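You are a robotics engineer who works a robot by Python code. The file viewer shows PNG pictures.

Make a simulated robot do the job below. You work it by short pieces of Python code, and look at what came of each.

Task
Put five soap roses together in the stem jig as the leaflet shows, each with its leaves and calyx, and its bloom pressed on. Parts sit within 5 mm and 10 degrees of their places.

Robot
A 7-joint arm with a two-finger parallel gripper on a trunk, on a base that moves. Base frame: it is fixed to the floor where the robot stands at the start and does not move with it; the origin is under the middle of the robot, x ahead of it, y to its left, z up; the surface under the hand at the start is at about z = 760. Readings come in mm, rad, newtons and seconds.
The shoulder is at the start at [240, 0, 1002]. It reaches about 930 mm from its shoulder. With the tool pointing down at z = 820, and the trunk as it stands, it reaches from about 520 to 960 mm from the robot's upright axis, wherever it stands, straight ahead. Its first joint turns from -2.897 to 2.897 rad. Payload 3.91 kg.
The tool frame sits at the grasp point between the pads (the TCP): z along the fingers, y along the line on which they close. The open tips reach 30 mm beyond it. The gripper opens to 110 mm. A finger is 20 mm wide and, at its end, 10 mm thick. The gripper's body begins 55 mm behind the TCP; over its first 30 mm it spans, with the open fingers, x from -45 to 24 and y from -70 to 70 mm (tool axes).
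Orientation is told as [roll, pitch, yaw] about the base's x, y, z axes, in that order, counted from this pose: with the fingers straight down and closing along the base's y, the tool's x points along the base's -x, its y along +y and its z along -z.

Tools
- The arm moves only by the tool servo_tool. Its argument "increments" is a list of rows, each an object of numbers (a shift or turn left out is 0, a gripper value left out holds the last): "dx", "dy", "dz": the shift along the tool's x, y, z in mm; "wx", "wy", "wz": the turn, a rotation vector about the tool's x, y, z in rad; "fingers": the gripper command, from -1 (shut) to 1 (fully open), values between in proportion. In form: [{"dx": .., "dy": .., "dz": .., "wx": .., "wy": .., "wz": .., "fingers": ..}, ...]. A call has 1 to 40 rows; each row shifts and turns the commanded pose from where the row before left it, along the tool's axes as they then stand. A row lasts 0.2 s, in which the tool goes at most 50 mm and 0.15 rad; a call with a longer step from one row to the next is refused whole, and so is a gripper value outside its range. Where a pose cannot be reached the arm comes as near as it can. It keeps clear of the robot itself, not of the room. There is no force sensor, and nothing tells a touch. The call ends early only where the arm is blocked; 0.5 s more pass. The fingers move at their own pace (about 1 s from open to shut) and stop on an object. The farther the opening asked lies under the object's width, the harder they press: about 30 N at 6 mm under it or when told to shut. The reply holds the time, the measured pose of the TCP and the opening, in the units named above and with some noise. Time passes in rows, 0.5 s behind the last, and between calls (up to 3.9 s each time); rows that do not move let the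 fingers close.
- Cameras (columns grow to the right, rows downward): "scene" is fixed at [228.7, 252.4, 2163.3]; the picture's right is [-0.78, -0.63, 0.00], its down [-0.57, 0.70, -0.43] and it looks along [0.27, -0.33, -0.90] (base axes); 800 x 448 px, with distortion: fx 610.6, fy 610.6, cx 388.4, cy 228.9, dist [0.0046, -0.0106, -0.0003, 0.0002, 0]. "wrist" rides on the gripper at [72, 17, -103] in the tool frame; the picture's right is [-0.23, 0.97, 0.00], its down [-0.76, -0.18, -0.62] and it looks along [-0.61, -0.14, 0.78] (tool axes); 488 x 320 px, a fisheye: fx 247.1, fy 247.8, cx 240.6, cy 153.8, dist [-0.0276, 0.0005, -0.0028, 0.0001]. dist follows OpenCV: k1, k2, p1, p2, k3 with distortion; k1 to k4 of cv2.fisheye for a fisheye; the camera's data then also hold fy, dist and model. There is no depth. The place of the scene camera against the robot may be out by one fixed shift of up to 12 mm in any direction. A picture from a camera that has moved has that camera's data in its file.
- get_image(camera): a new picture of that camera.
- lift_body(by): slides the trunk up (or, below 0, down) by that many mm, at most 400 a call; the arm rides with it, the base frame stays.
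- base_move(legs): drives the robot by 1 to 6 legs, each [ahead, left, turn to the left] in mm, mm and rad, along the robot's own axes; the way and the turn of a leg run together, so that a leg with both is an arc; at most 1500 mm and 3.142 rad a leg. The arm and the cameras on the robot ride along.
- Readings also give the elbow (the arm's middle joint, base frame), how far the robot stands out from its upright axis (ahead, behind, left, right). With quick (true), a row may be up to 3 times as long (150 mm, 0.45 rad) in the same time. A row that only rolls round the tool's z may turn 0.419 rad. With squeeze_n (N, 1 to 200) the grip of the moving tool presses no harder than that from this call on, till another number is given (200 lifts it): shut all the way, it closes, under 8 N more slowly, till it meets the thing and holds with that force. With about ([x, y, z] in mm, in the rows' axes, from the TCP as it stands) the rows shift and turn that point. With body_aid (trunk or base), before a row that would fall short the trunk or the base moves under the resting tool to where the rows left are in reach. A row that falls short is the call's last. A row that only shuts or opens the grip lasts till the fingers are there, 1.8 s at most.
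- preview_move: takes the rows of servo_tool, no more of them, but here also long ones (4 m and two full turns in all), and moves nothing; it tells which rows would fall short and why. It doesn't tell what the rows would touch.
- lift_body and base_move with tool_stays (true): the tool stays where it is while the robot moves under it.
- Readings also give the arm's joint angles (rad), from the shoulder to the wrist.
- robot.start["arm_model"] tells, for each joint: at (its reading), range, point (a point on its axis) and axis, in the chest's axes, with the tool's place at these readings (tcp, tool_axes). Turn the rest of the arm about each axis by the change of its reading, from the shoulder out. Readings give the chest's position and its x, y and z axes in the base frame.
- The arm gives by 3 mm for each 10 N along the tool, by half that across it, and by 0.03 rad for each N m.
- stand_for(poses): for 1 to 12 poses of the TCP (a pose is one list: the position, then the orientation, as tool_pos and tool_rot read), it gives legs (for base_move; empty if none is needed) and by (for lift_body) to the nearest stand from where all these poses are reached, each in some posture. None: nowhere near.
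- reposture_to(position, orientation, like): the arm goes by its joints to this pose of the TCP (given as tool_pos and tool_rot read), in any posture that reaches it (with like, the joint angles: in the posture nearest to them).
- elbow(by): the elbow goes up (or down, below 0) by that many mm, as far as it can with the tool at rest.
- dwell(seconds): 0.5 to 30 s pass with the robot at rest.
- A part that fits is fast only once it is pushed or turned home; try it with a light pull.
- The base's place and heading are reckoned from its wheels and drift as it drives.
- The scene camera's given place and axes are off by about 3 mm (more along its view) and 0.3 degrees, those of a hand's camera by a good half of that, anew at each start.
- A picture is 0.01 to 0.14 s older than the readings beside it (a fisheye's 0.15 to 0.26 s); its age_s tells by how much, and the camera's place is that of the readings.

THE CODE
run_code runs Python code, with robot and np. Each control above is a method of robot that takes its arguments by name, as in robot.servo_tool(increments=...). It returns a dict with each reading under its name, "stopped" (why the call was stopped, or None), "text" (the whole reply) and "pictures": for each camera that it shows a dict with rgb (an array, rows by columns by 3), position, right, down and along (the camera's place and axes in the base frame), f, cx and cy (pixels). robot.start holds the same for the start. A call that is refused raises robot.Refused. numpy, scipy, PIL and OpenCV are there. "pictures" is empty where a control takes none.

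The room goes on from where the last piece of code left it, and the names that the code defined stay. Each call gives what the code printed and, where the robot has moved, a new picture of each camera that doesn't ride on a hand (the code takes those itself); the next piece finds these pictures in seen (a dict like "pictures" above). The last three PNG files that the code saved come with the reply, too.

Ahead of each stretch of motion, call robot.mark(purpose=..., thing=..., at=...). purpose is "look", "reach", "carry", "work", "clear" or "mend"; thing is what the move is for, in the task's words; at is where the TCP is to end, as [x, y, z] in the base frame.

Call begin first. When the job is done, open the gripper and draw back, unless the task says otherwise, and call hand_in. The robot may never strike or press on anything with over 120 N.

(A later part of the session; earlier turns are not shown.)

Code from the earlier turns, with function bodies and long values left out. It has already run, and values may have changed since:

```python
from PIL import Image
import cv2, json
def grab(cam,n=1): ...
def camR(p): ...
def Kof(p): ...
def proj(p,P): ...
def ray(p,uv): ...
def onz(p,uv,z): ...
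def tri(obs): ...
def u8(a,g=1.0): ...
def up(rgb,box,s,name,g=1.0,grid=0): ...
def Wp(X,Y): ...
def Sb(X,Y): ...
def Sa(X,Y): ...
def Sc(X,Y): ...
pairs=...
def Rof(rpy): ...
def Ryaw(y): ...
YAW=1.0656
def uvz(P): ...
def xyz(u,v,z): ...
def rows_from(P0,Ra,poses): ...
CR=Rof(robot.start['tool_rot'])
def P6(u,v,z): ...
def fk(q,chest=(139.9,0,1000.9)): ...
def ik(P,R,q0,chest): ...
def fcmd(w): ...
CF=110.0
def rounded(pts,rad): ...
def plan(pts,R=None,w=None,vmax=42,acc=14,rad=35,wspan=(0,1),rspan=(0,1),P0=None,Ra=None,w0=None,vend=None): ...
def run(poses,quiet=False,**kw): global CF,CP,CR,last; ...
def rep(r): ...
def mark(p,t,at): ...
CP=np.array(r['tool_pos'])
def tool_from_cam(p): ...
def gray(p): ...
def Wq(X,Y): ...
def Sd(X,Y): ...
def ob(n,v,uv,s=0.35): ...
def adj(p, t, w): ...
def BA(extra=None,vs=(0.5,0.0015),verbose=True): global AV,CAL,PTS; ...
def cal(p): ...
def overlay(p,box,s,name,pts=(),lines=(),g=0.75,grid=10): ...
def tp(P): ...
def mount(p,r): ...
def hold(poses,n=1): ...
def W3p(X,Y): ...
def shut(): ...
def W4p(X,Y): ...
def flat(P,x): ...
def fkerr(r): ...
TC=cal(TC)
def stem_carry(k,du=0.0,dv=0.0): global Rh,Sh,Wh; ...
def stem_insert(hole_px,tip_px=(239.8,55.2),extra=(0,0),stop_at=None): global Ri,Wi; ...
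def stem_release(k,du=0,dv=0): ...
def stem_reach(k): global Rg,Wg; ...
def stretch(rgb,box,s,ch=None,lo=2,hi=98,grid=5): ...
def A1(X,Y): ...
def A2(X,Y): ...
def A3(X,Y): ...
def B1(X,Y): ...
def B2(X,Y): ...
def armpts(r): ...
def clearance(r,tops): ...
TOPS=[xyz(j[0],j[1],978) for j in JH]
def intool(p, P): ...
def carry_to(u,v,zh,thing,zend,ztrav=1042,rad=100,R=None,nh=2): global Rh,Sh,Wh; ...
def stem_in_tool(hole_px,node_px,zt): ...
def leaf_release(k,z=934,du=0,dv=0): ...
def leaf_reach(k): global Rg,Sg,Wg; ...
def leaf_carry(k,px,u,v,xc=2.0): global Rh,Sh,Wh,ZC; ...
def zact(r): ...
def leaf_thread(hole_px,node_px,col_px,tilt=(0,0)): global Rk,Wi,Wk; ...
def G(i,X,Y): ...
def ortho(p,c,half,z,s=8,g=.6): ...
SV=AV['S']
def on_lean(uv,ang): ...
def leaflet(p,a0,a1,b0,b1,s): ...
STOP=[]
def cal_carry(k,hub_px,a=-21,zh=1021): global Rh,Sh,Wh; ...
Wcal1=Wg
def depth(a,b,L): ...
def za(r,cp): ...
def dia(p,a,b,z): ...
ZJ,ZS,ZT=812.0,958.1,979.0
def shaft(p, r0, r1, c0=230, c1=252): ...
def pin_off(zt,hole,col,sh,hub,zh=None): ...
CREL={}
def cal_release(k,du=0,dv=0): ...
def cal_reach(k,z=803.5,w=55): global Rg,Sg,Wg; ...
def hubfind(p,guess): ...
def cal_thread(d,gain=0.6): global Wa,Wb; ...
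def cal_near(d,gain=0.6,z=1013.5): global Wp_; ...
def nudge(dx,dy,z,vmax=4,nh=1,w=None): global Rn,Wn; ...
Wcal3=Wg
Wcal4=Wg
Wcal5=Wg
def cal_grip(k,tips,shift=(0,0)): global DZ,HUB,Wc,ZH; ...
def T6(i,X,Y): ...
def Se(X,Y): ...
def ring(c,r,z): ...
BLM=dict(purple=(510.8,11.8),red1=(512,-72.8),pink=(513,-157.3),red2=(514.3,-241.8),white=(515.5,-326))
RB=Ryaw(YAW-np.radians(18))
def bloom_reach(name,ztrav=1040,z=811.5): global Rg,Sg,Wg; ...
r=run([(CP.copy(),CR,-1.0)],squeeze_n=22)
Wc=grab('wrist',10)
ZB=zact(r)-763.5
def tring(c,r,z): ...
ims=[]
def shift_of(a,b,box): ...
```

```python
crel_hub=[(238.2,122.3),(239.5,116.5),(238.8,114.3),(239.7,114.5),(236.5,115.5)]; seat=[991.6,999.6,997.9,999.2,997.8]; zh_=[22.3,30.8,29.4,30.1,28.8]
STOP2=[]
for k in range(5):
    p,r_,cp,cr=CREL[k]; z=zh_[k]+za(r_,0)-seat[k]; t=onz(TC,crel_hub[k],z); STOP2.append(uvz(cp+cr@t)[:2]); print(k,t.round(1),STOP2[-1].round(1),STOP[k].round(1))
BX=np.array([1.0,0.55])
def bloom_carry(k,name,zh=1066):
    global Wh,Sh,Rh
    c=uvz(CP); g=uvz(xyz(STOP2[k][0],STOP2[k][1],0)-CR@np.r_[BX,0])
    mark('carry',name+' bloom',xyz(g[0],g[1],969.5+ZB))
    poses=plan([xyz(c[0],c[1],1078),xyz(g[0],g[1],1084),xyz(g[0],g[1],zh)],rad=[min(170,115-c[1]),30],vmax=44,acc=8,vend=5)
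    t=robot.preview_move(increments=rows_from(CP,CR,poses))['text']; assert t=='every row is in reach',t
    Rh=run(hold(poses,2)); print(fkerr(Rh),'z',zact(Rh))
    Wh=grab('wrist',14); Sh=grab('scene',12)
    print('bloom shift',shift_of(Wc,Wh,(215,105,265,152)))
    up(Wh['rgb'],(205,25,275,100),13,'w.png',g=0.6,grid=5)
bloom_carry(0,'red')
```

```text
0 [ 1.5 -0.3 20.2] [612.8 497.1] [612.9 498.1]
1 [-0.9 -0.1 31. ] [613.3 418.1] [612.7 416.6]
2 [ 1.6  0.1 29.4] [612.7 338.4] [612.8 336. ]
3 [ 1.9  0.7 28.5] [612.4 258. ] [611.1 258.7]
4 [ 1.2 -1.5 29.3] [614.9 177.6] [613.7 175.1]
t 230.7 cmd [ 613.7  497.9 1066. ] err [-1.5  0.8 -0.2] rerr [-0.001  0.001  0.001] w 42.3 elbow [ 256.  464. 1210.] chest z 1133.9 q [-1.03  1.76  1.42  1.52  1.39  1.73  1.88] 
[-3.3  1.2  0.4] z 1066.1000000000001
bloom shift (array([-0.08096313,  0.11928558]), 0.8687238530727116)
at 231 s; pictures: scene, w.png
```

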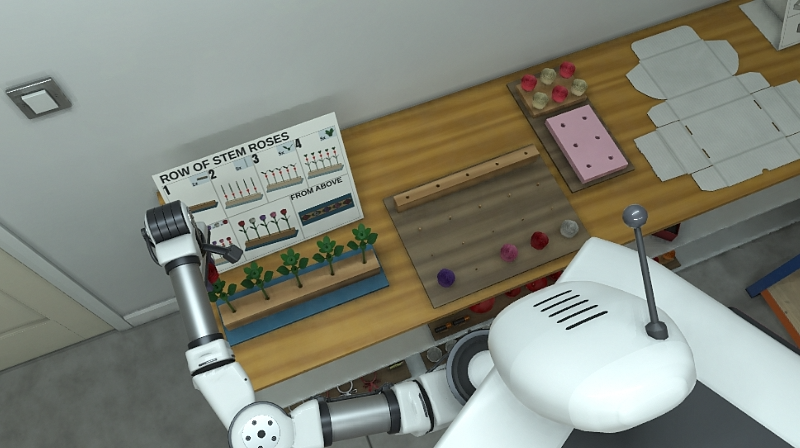

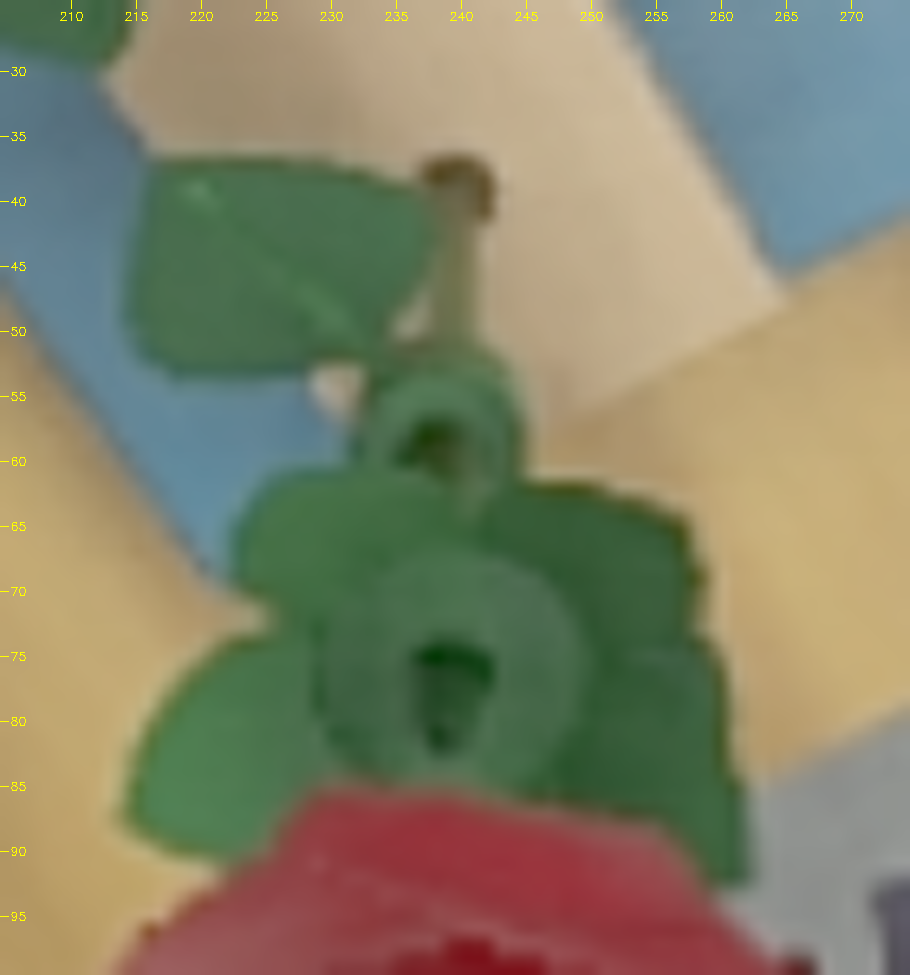

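```python
def bloom_meas(zt,hole=None,col=None,hub=None,pin=None):
    o={}
    for n_,px,z in (('hole',hole,ZJ),('col',col,915.4),('hub',hub,969.3),('pin',pin,978.5)):
        if px is not None: o[n_]=onz(TC,px,zt-z)[:2]
    print({k:v.round(1).tolist() for k,v in o.items()}); return o
M0=bloom_meas(zact(Rh),(239.4,39.5),(238,59.3),(239.4,76.5),(238.7,81.3))
pin0=(M0['hub']+M0['pin'])/2; d=pin0-BX; print(d)
def bloom_near(d):
    global Wn,Rn
    P=CP+CR@np.r_[d,0]; P[2]=979+ZB+2.5; M=P.copy(); M[2]=CP[2]-12
    Rn=run(hold(plan([M,P],vmax=12,acc=6,vend=4,rad=4),1)); print('fk',fkerr(Rn),'z',round(zact(Rn),1)); Wn=grab('wrist',14)
    Image.fromarray(np.hstack([up(p['rgb'],(205,25,275,100),12,None,g=0.6,grid=5) for p in (Wh,Wn)])).save('w.png')
bloom_near(d*.8)
```

```text
{'hole': [1.6, -0.5], 'col': [1.5, -1.6], 'hub': [1.4, 0.1], 'pin': [0.7, -0.6]}
[ 0.04009055 -0.80150179]
t 232.2 cmd [ 614.3  497.7 1029.8] err [-1.7  0.5 -0. ] rerr [-0.001  0.001  0.001] w 42.3 elbow [ 257.  472. 1191.] chest z 1133.9 q [-1.03  1.72  1.46  1.55  1.43  1.68  1.86] 
fk [-1.5  0.8  1.2] z 1030.3
at 232 s; pictures: scene, w.png
```

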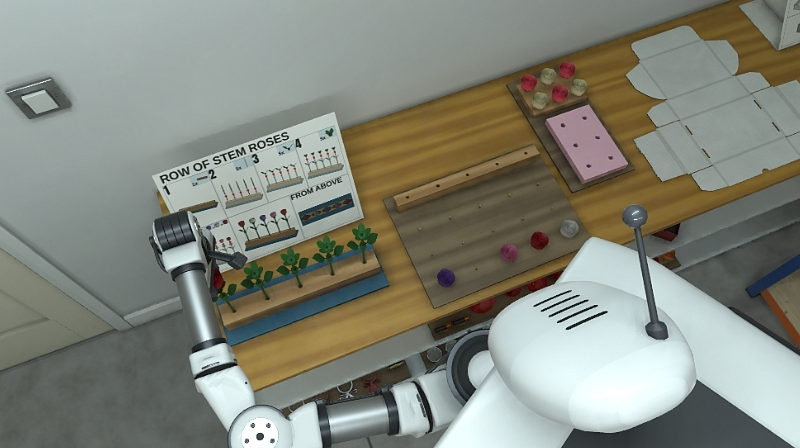

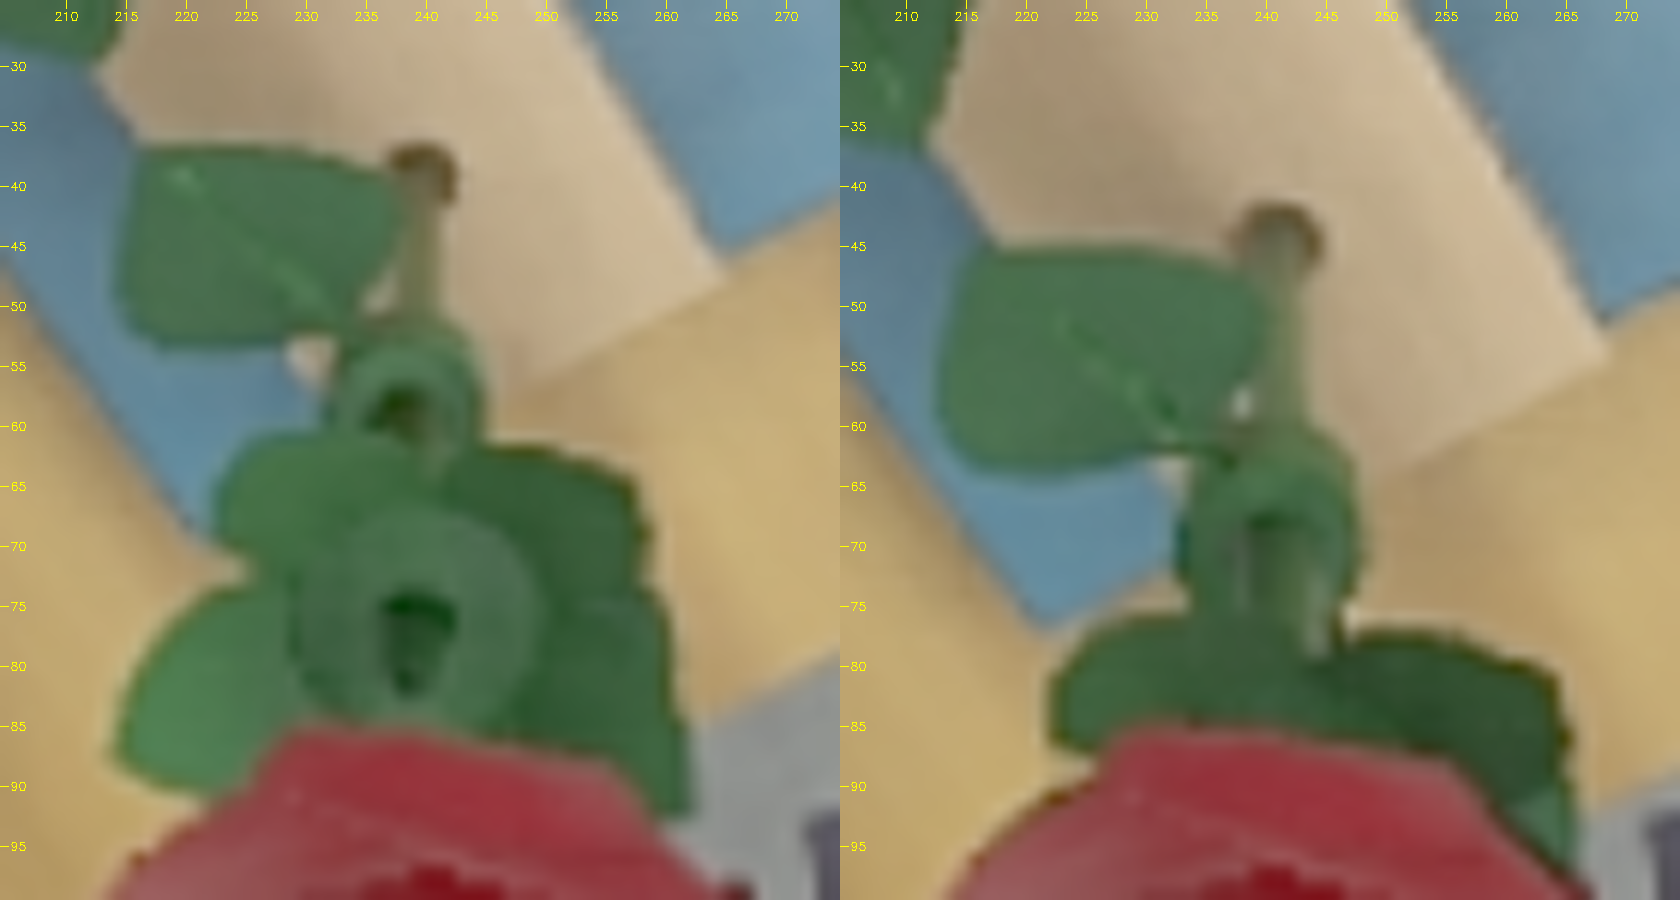

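```python
M1=bloom_meas(zact(Rn),(240.7,44.6),(240,69.8))
d=pin0+.7*(M1['col']-M0['col'])+.3*(M1['hole']-M0['hole'])-BX; print(d)
```

```text
{'hole': [1.6, 1.4], 'col': [1.3, 0.6]}
[-0.15710906  1.28411777]
at 232 s; pictures: none, as the robot has not moved
```

```python
Wp_=Wn
nudge(0,0.7,973.5+ZB,vmax=3,nh=1)
print('bloom shift',shift_of(Wc,Wn,(215,105,265,152)),'bottom at',zact(Rn)-ZB)
Image.fromarray(np.hstack([up(p['rgb'],(195,30,285,170),8,None,g=0.6,grid=5) for p in (Wp_,Wn)])).save('w.png')
```

```text
t 233.4 cmd [ 613.6  497.9 1021.8] err [-1.2 -0.5 -0.2] rerr [-0.001  0.001  0.001] w 42.3 elbow [ 253.  471. 1183.] chest z 1133.9 q [-1.04  1.71  1.47  1.56  1.44  1.68  1.86] 
fk [-3.2  0.   1.5] z 1022.4
bloom shift (array([-0.06411743,  0.11174774]), 0.8763043013235343) bottom at 974.175
at 234 s; pictures: scene, w.png
```

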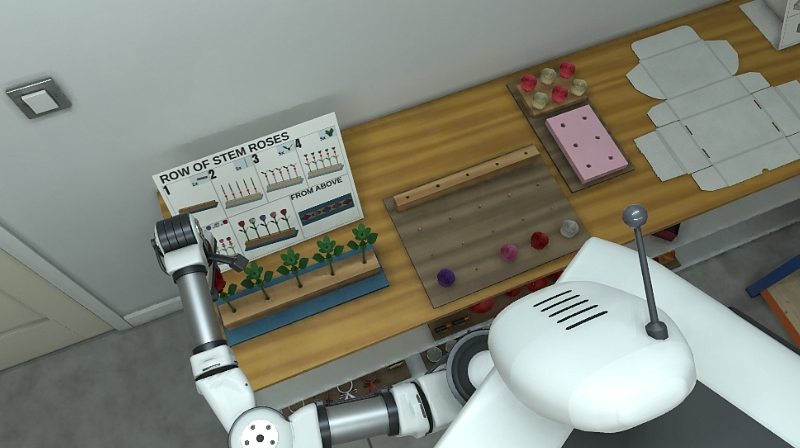

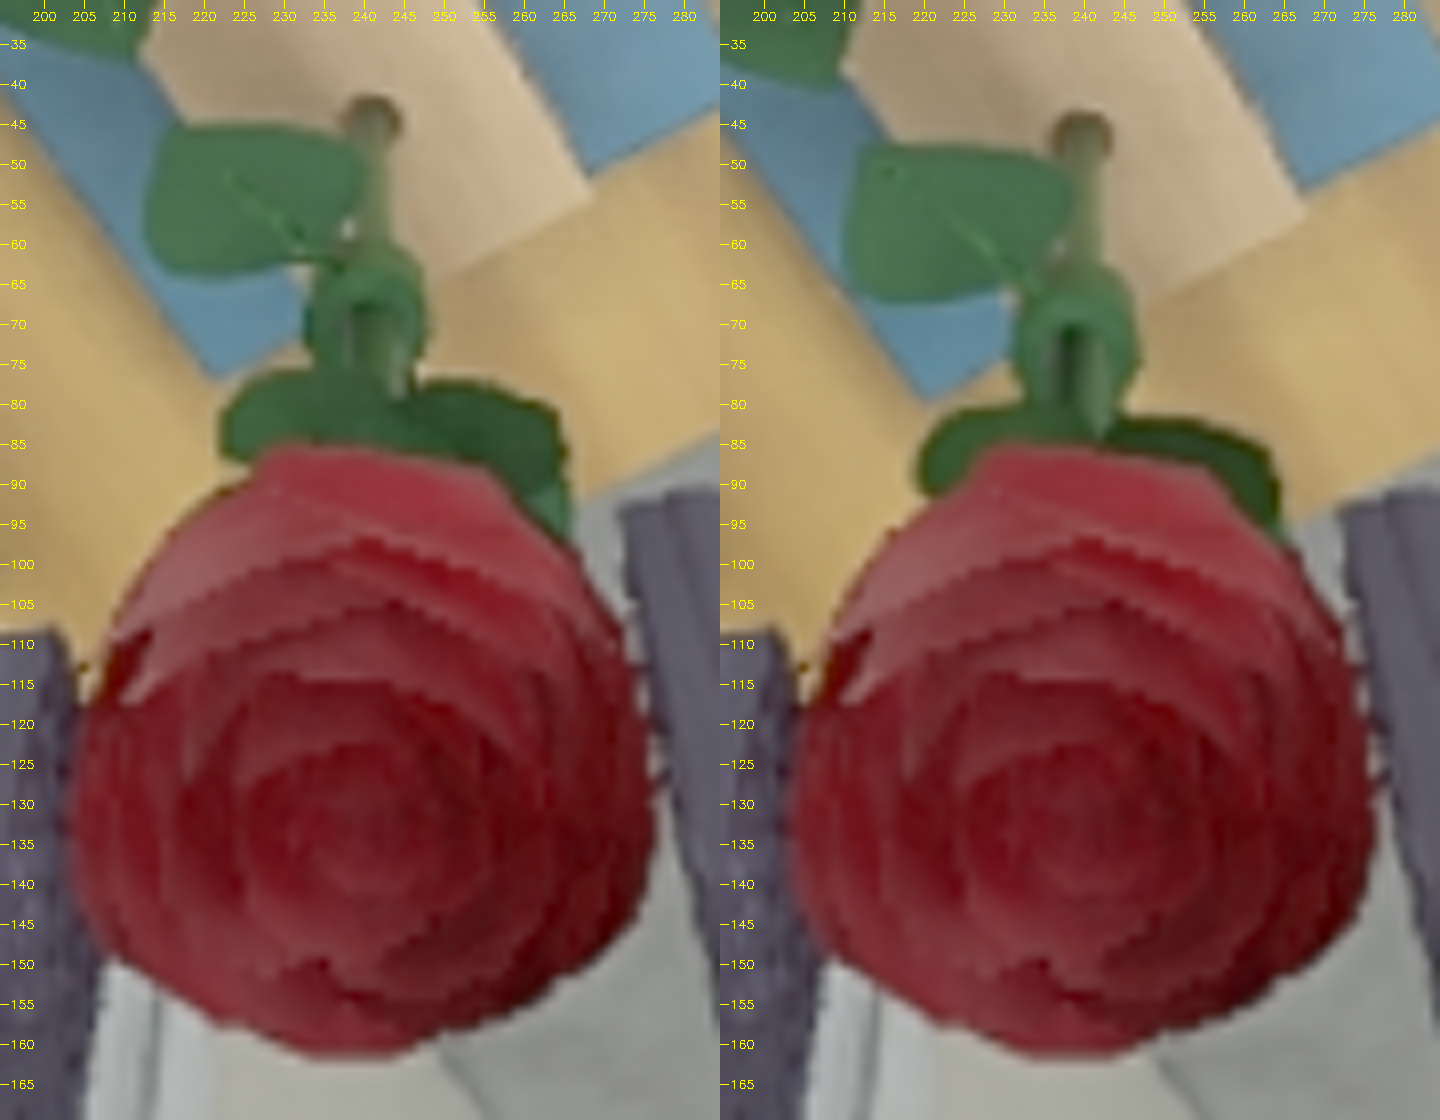

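```python
mark('work','red bloom',xyz(*uvz(CP)[:2],969.3+ZB))
Wp_=Wn
nudge(0,0,962+ZB,vmax=3,nh=1)
print('bloom shift',shift_of(Wc,Wn,(215,105,265,152)),'bottom at',zact(Rn)-ZB)
Image.fromarray(np.hstack([up(p['rgb'],(195,30,285,170),8,None,g=0.6,grid=5) for p in (Wp_,Wn)])).save('w.png')
```

```text
t 234.9 cmd [ 613.6  497.9 1010.3] err [-0.   1.1  3.4] rerr [ 0.003 -0.001 -0.   ] w 42.3 elbow [ 255.  470. 1185.] chest z 1133.1 q [-1.04  1.7   1.48  1.56  1.45  1.66  1.86] 
fk [-1.3  1.2  3.6] z 1013.8
bloom shift (array([-0.07969666,  0.07453156]), 0.8878708535794269) bottom at 965.525
at 235 s; pictures: scene, w.png
```

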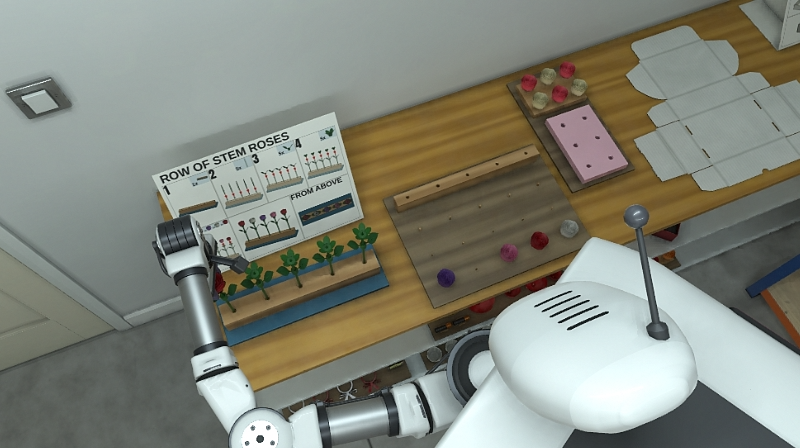

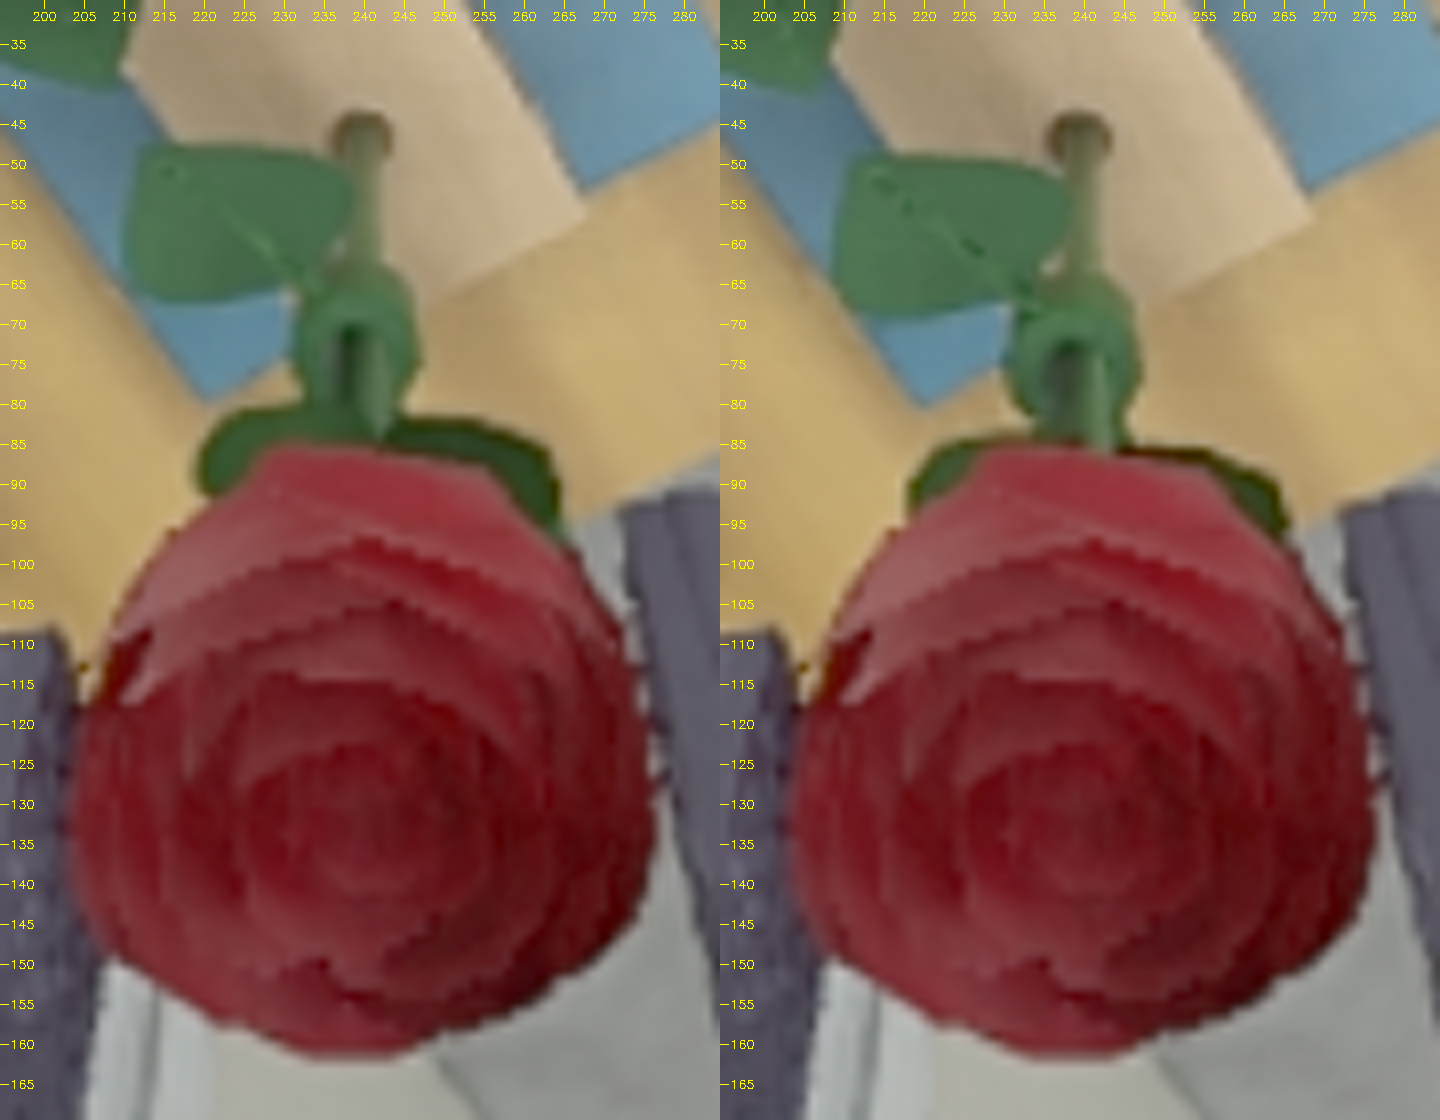

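```python
Wp_=Wn
nudge(0,0,956.5+ZB,vmax=3,nh=1)
print('bloom shift',shift_of(Wc,Wn,(215,105,265,152)),'bottom at',zact(Rn)-ZB)
Image.fromarray(np.hstack([up(p['rgb'],(195,30,285,170),8,None,g=0.6,grid=5) for p in (Wp_,Wn)])).save('w.png')
```

```text
t 235.6 cmd [ 613.6  497.9 1004.8] err [-0.2  0.8  8.7] rerr [ 0.004 -0.003 -0.   ] w 42.3 elbow [ 255.  470. 1185.] chest z 1133.7 q [-1.04  1.69  1.48  1.56  1.45  1.66  1.86] 
fk [-1.1 -0.3  8.1] z 1013.2
bloom shift (array([-0.03509521,  0.07282257]), 0.8967988100755921) bottom at 964.9249999999998
at 236 s; pictures: scene, w.png
```

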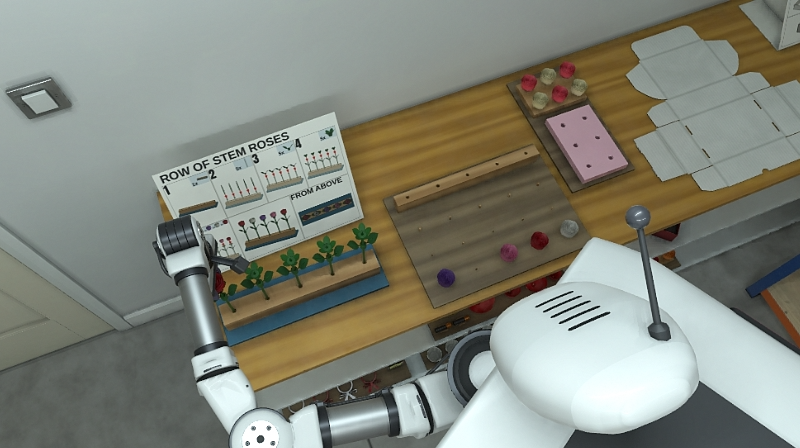

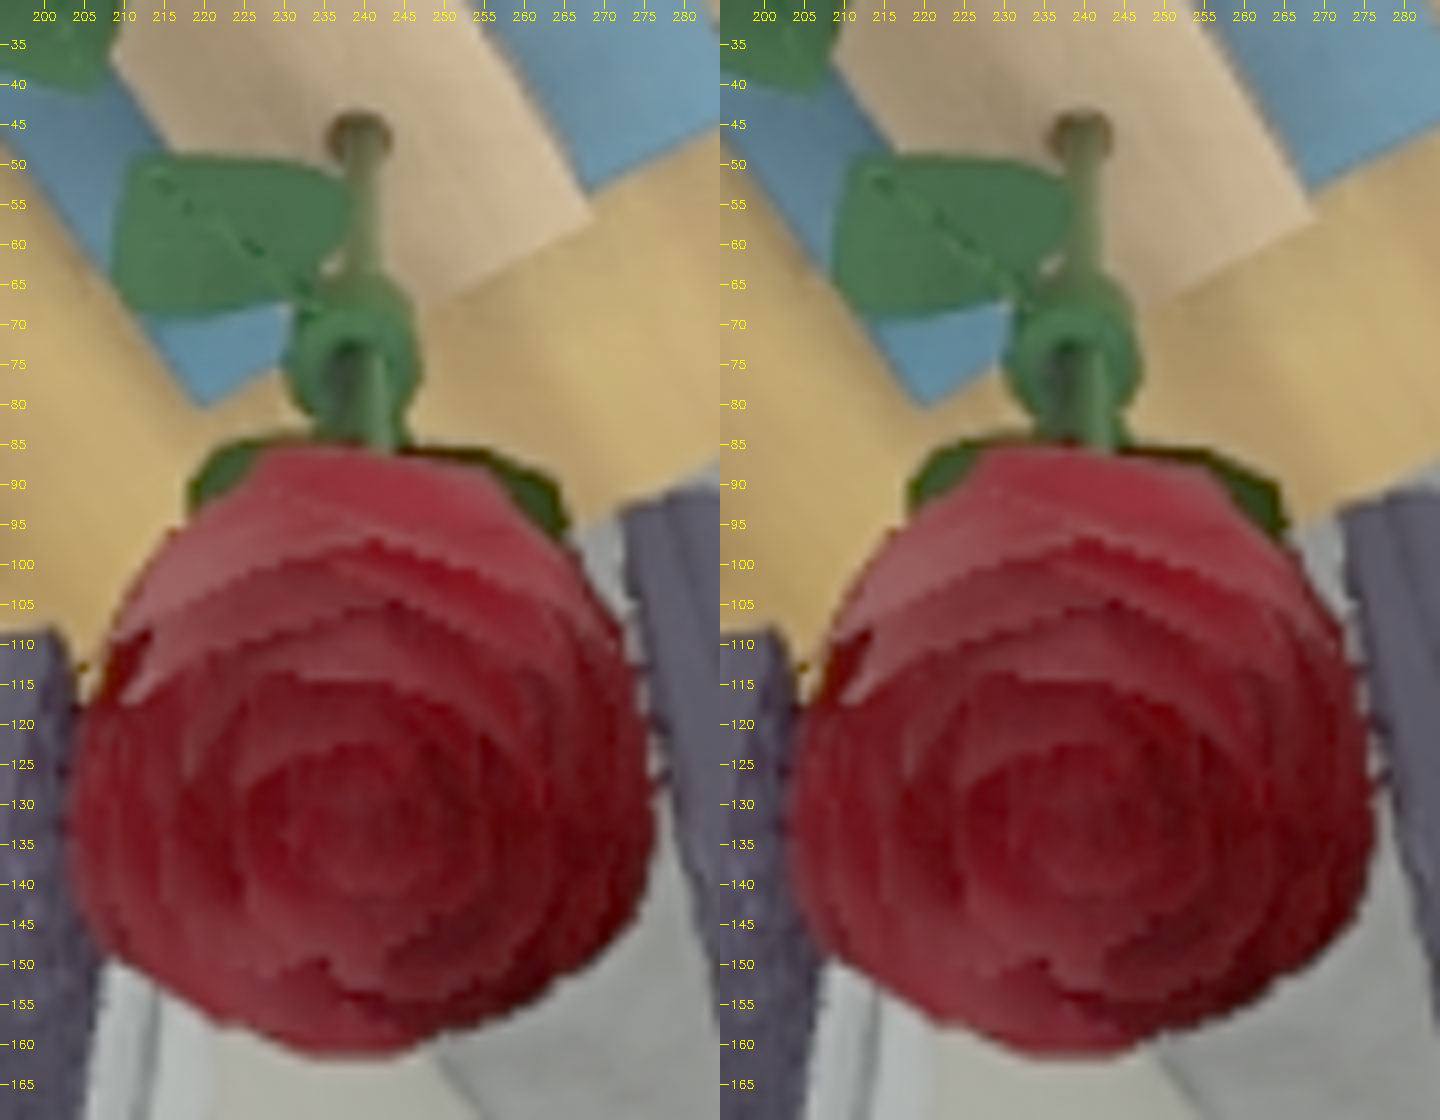

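```python
Wseat=Wn; zseat=zact(Rn)
c=uvz(CP); mark('work','red bloom',xyz(c[0],c[1],zseat+6))
Rn=run(hold(plan([xyz(c[0],c[1],zseat+6)],vmax=6,acc=6),1)); Wn=grab('wrist',12); print('lifted',zact(Rn)-zseat)
def gshift(a,b,box):
    x0,y0,x1,y1=box; f=lambda p:np.log(p['rgb'].sum(2)+10).astype(np.float32)
    M=np.float32([[1,0,x0],[0,1,y0]]); cc,M=cv2.findTransformECC(f(a)[y0:y1,x0:x1],f(b),M,cv2.MOTION_TRANSLATION,(3,100,1e-5),None,3)
    return (M[:,2]-[x0,y0]).round(2),round(cc,2)
def pullcheck(a,b): print('leaf',gshift(a,b,(206,56,222,72)),'collar',gshift(a,b,(228,66,249,82)),'sepal',gshift(a,b,(214,80,226,90)),'jig hole',gshift(a,b,(238,40,247,51)))
pullcheck(Wseat,Wn)
Image.fromarray(np.hstack([up(p['rgb'],(200,30,280,110),10,None,g=0.6,grid=5) for p in (Wseat,Wn)])).save('w.png')
```

```text
t 236.8 cmd [ 613.6  497.9 1019.2] err [-1.7  0.8 -0.5] rerr [ 0.003  0.001 -0.   ] w 42.3 elbow [ 253.  471. 1183.] chest z 1132.8 q [-1.04  1.7   1.47  1.56  1.44  1.67  1.86] 
lifted 5.912500000000023
leaf (array([-0. , -0.1]), 1.0) collar (array([-0.08,  0.25]), 0.99) sepal (array([-0.  , -0.23]), 1.0) jig hole (array([0.54, 0.  ]), 1.0)
at 237 s; pictures: scene, w.png
```

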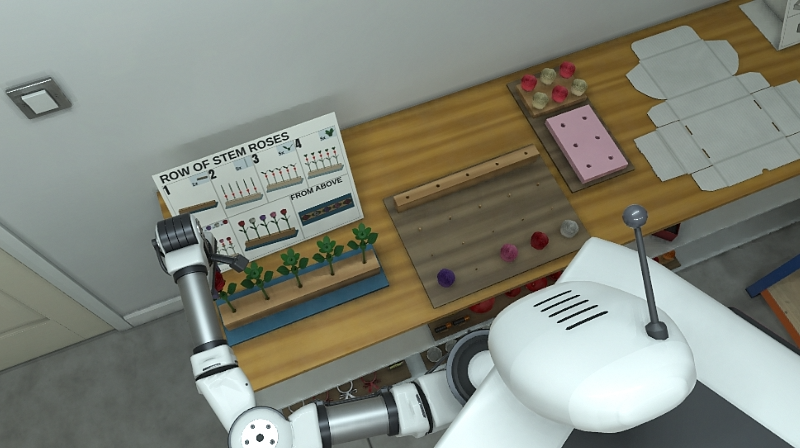

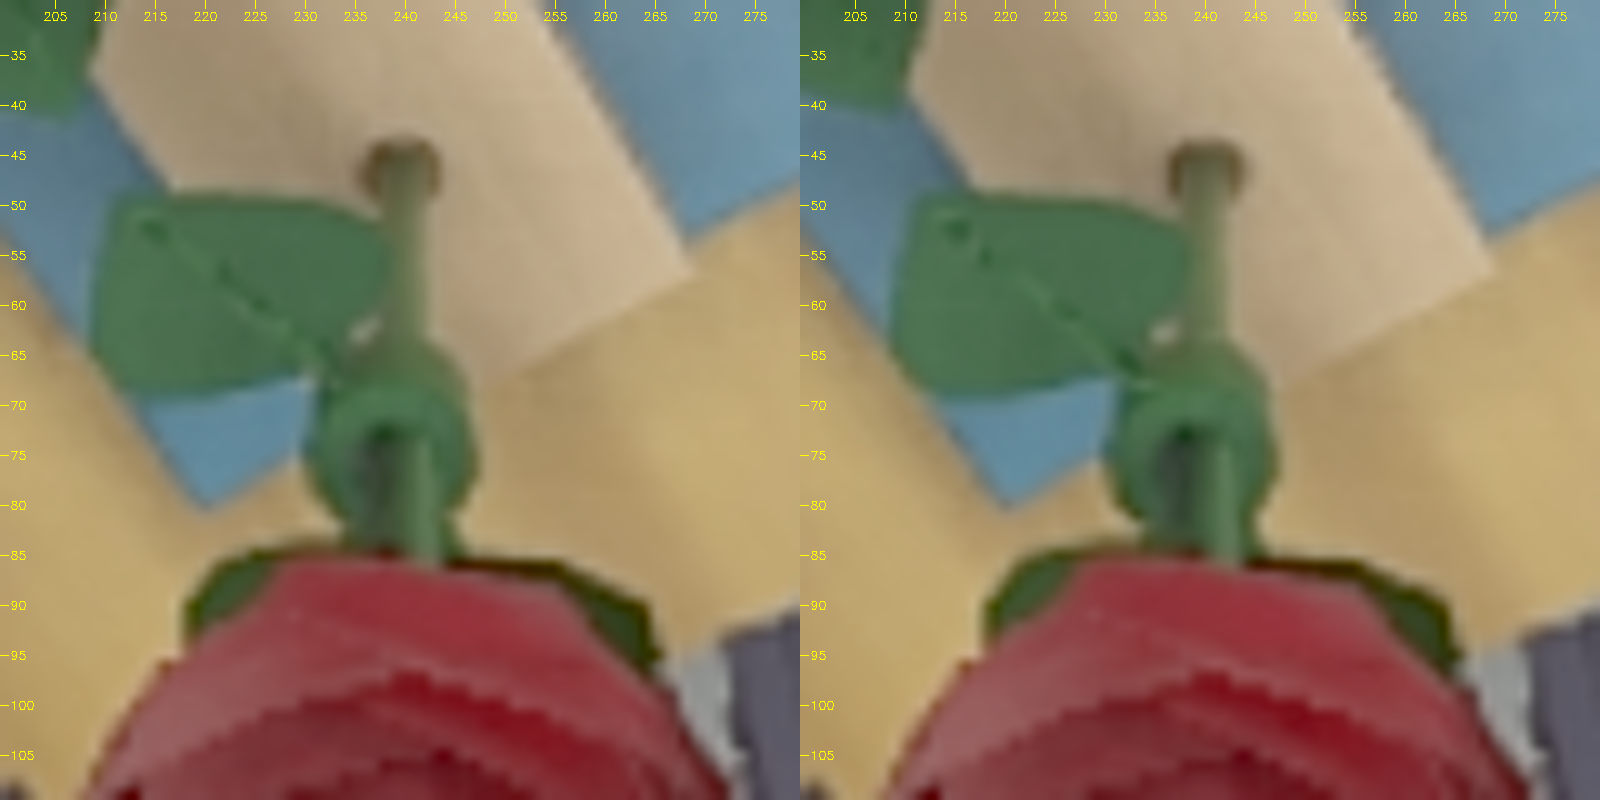

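```python
BREL={}
def bloom_release(k,name):
    c=uvz(CP); mark('carry',name+' bloom',xyz(c[0],c[1],zseat))
    Pn=xyz(c[0],c[1],zseat-2.5)
    r=run(plan([Pn],vmax=6,acc=6)); print('set down at',round(zact(r)-zseat,1))
    mark('clear',name+' bloom',xyz(c[0],c[1],1062))
    Pn=xyz(c[0],c[1],zseat-.8)
    r=run([(Pn,CR,fcmd(60)),(Pn,CR,None),(Pn,CR,None)]); BREL[k]=(grab('wrist',10),r,CP.copy(),CR.copy())
def bloom_show(k):
    Image.fromarray(np.hstack([up(p['rgb'],(175,30,305,180),6,None,g=0.55,grid=10) for p in (BREL[k][0],Wg)])).save('w.png')
Wc1=Wc; Wg1=Wg
bloom_release(0,'red'); bloom_reach('white',ztrav=1064); bloom_show(0)
up(Sg['rgb'],(195,215,395,330),8,'a.png',g=.8);
```

```text
t 237.6 cmd [ 613.6  497.9 1010.7] err [-0.5 -0.1  3.9] rerr [ 0.003  0.001 -0.   ] w 42.3 elbow [ 255.  472. 1183.] chest z 1133.0 q [-1.04  1.7   1.48  1.56  1.45  1.66  1.86] 
set down at 0.8
t 238.4 cmd [ 613.6  497.9 1012.4] err [-1.6  0.5  0.6] rerr [ 0.003  0.001 -0.001] w 60.6 elbow [ 255.  473. 1183.] chest z 1132.7 q [-1.04  1.7   1.48  1.56  1.45  1.66  1.86] 
t 244.8 cmd [ 516.  -325.3  811.5] err [ 0.9 -0.7  0.2] rerr [-0.     0.002 -0.   ] w 60.6 elbow [ 556.   18. 1130.] chest z 1133.1 q [0.7  1.59 1.89 1.61 1.56 1.25 0.09] 
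[-0.4 -1.8  1.1] [513. 438. 364. 294. 231.]
at 245 s; pictures: scene, w.png, a.png
```

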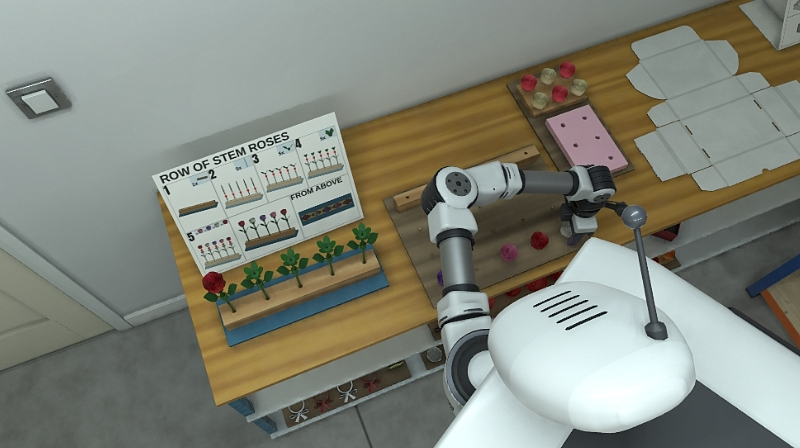

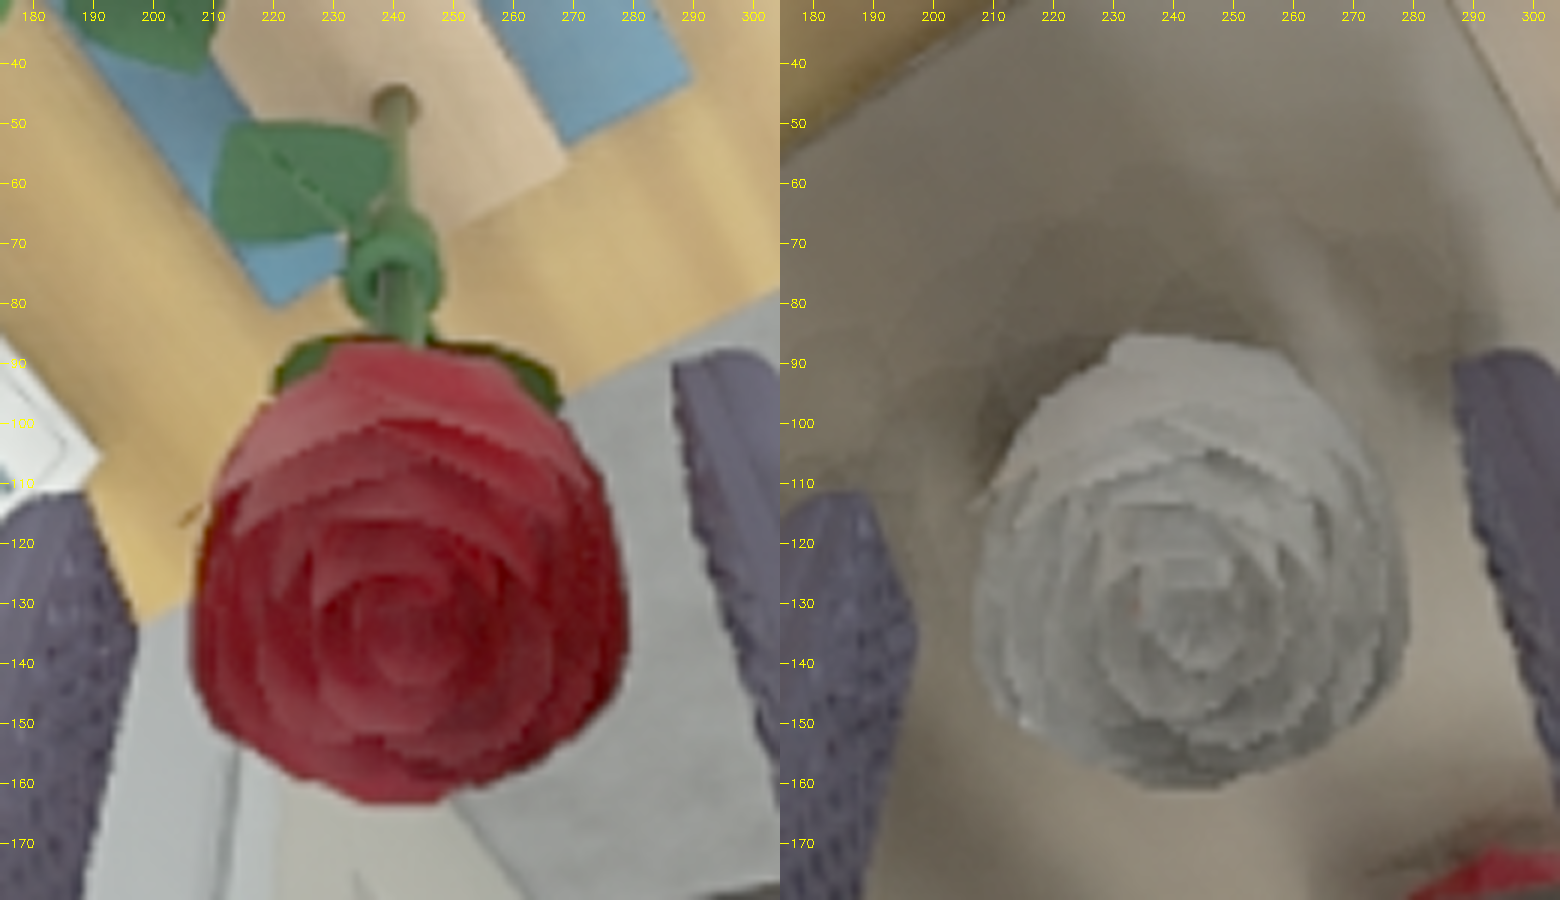

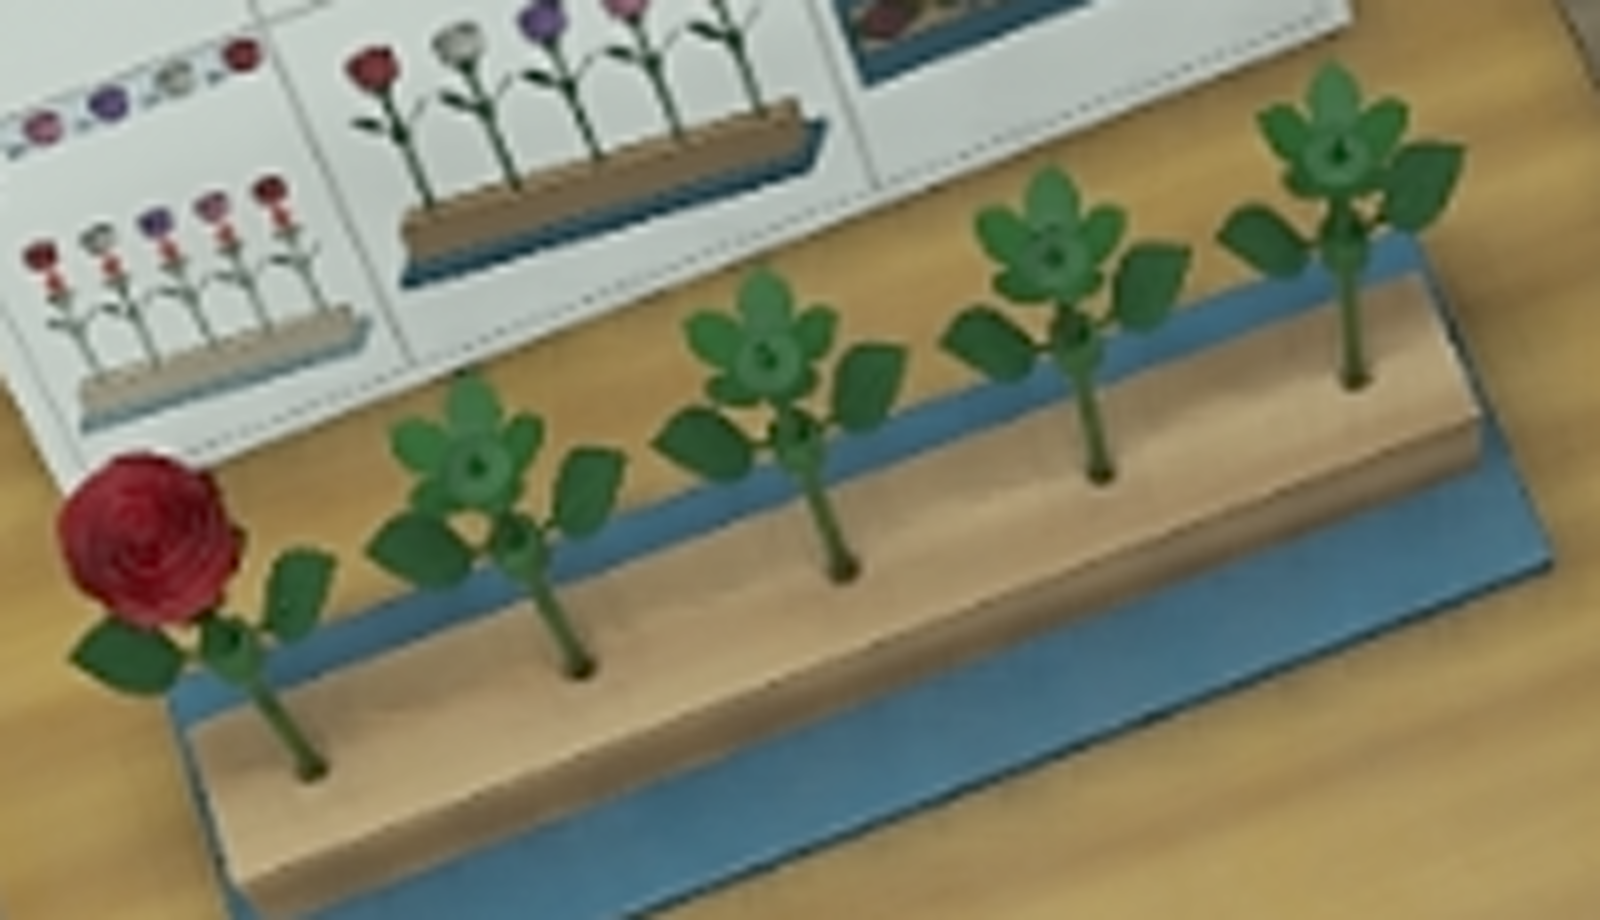

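```python
def shift_of(a,b,box,init=(0,0)):
    x0,y0,x1,y1=box; f=lambda p:np.log(p['rgb'].sum(2)+10).astype(np.float32)
    hp=lambda I:(I-cv2.GaussianBlur(I,(0,0),3))
    M=np.float32([[1,0,x0+init[0]],[0,1,y0+init[1]]])
    try: cc,M=cv2.findTransformECC(hp(f(a))[y0:y1,x0:x1],hp(f(b)),M,cv2.MOTION_TRANSLATION,(3,100,1e-5),None,3)
    except cv2.error: return np.array([np.nan,np.nan]),0
    return (M[:,2]-[x0,y0]).round(2),round(cc,2)
def bloom_grip(k,name,shift=(0,0)):
    global Wc,ZB
    Pn=CP+CR@np.r_[shift,0]; mark('reach',name+' bloom',Pn)
    r=run(([(Pn,CR,None)] if np.hypot(*shift)>.5 else [])+[(Pn,CR,-1.0)],squeeze_n=22); Wc=grab('wrist',10); ZB=zact(r)-763.5
    print('ZB',round(ZB,1),'against the first bloom',shift_of(Wc1,Wc,(215,105,265,152)))
    assert 40<r['grip_width']<45
    bloom_carry(k,name)
    Image.fromarray(np.hstack([up(Wh['rgb'],(205,25,275,100),12,None,g=0.6,grid=5),overlay(dict(TC,rgb=Wh['rgb']),(190,70,290,170),9,None,lines=[tring(BX,20.5,ZB-36),tring(BX,20,ZB-20)],g=.6,grid=5)])).save('w.png')
STOP2[1]+= [0,0]
bloom_grip(1,'white',shift=(0,1.2))
```

```text
t 246.9 cmd [ 514.9 -324.9  811.5] err [-0.5  0.3 -0.4] rerr [-0.     0.002 -0.   ] w 42.4 elbow [ 556.   15. 1130.] chest z 1133.1 q [0.69 1.59 1.89 1.62 1.56 1.25 0.09] 
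ZB 48.1 against the first bloom (array([0.35, 1.79]), 0.8)
t 253.2 cmd [ 614.1  418.9 1066. ] err [-0.5 -1.4  0. ] rerr [-0.     0.002 -0.   ] w 42.3 elbow [ 262.  467. 1203.] chest z 1130.8 q [-1.01  1.76  1.37  1.72  1.35  1.74  1.65] 
[ 0.1 -1.7  1.1] z 1066.55
bloom shift (array([-0.15,  0.01]), 0.89)
at 253 s; pictures: scene, w.png
```

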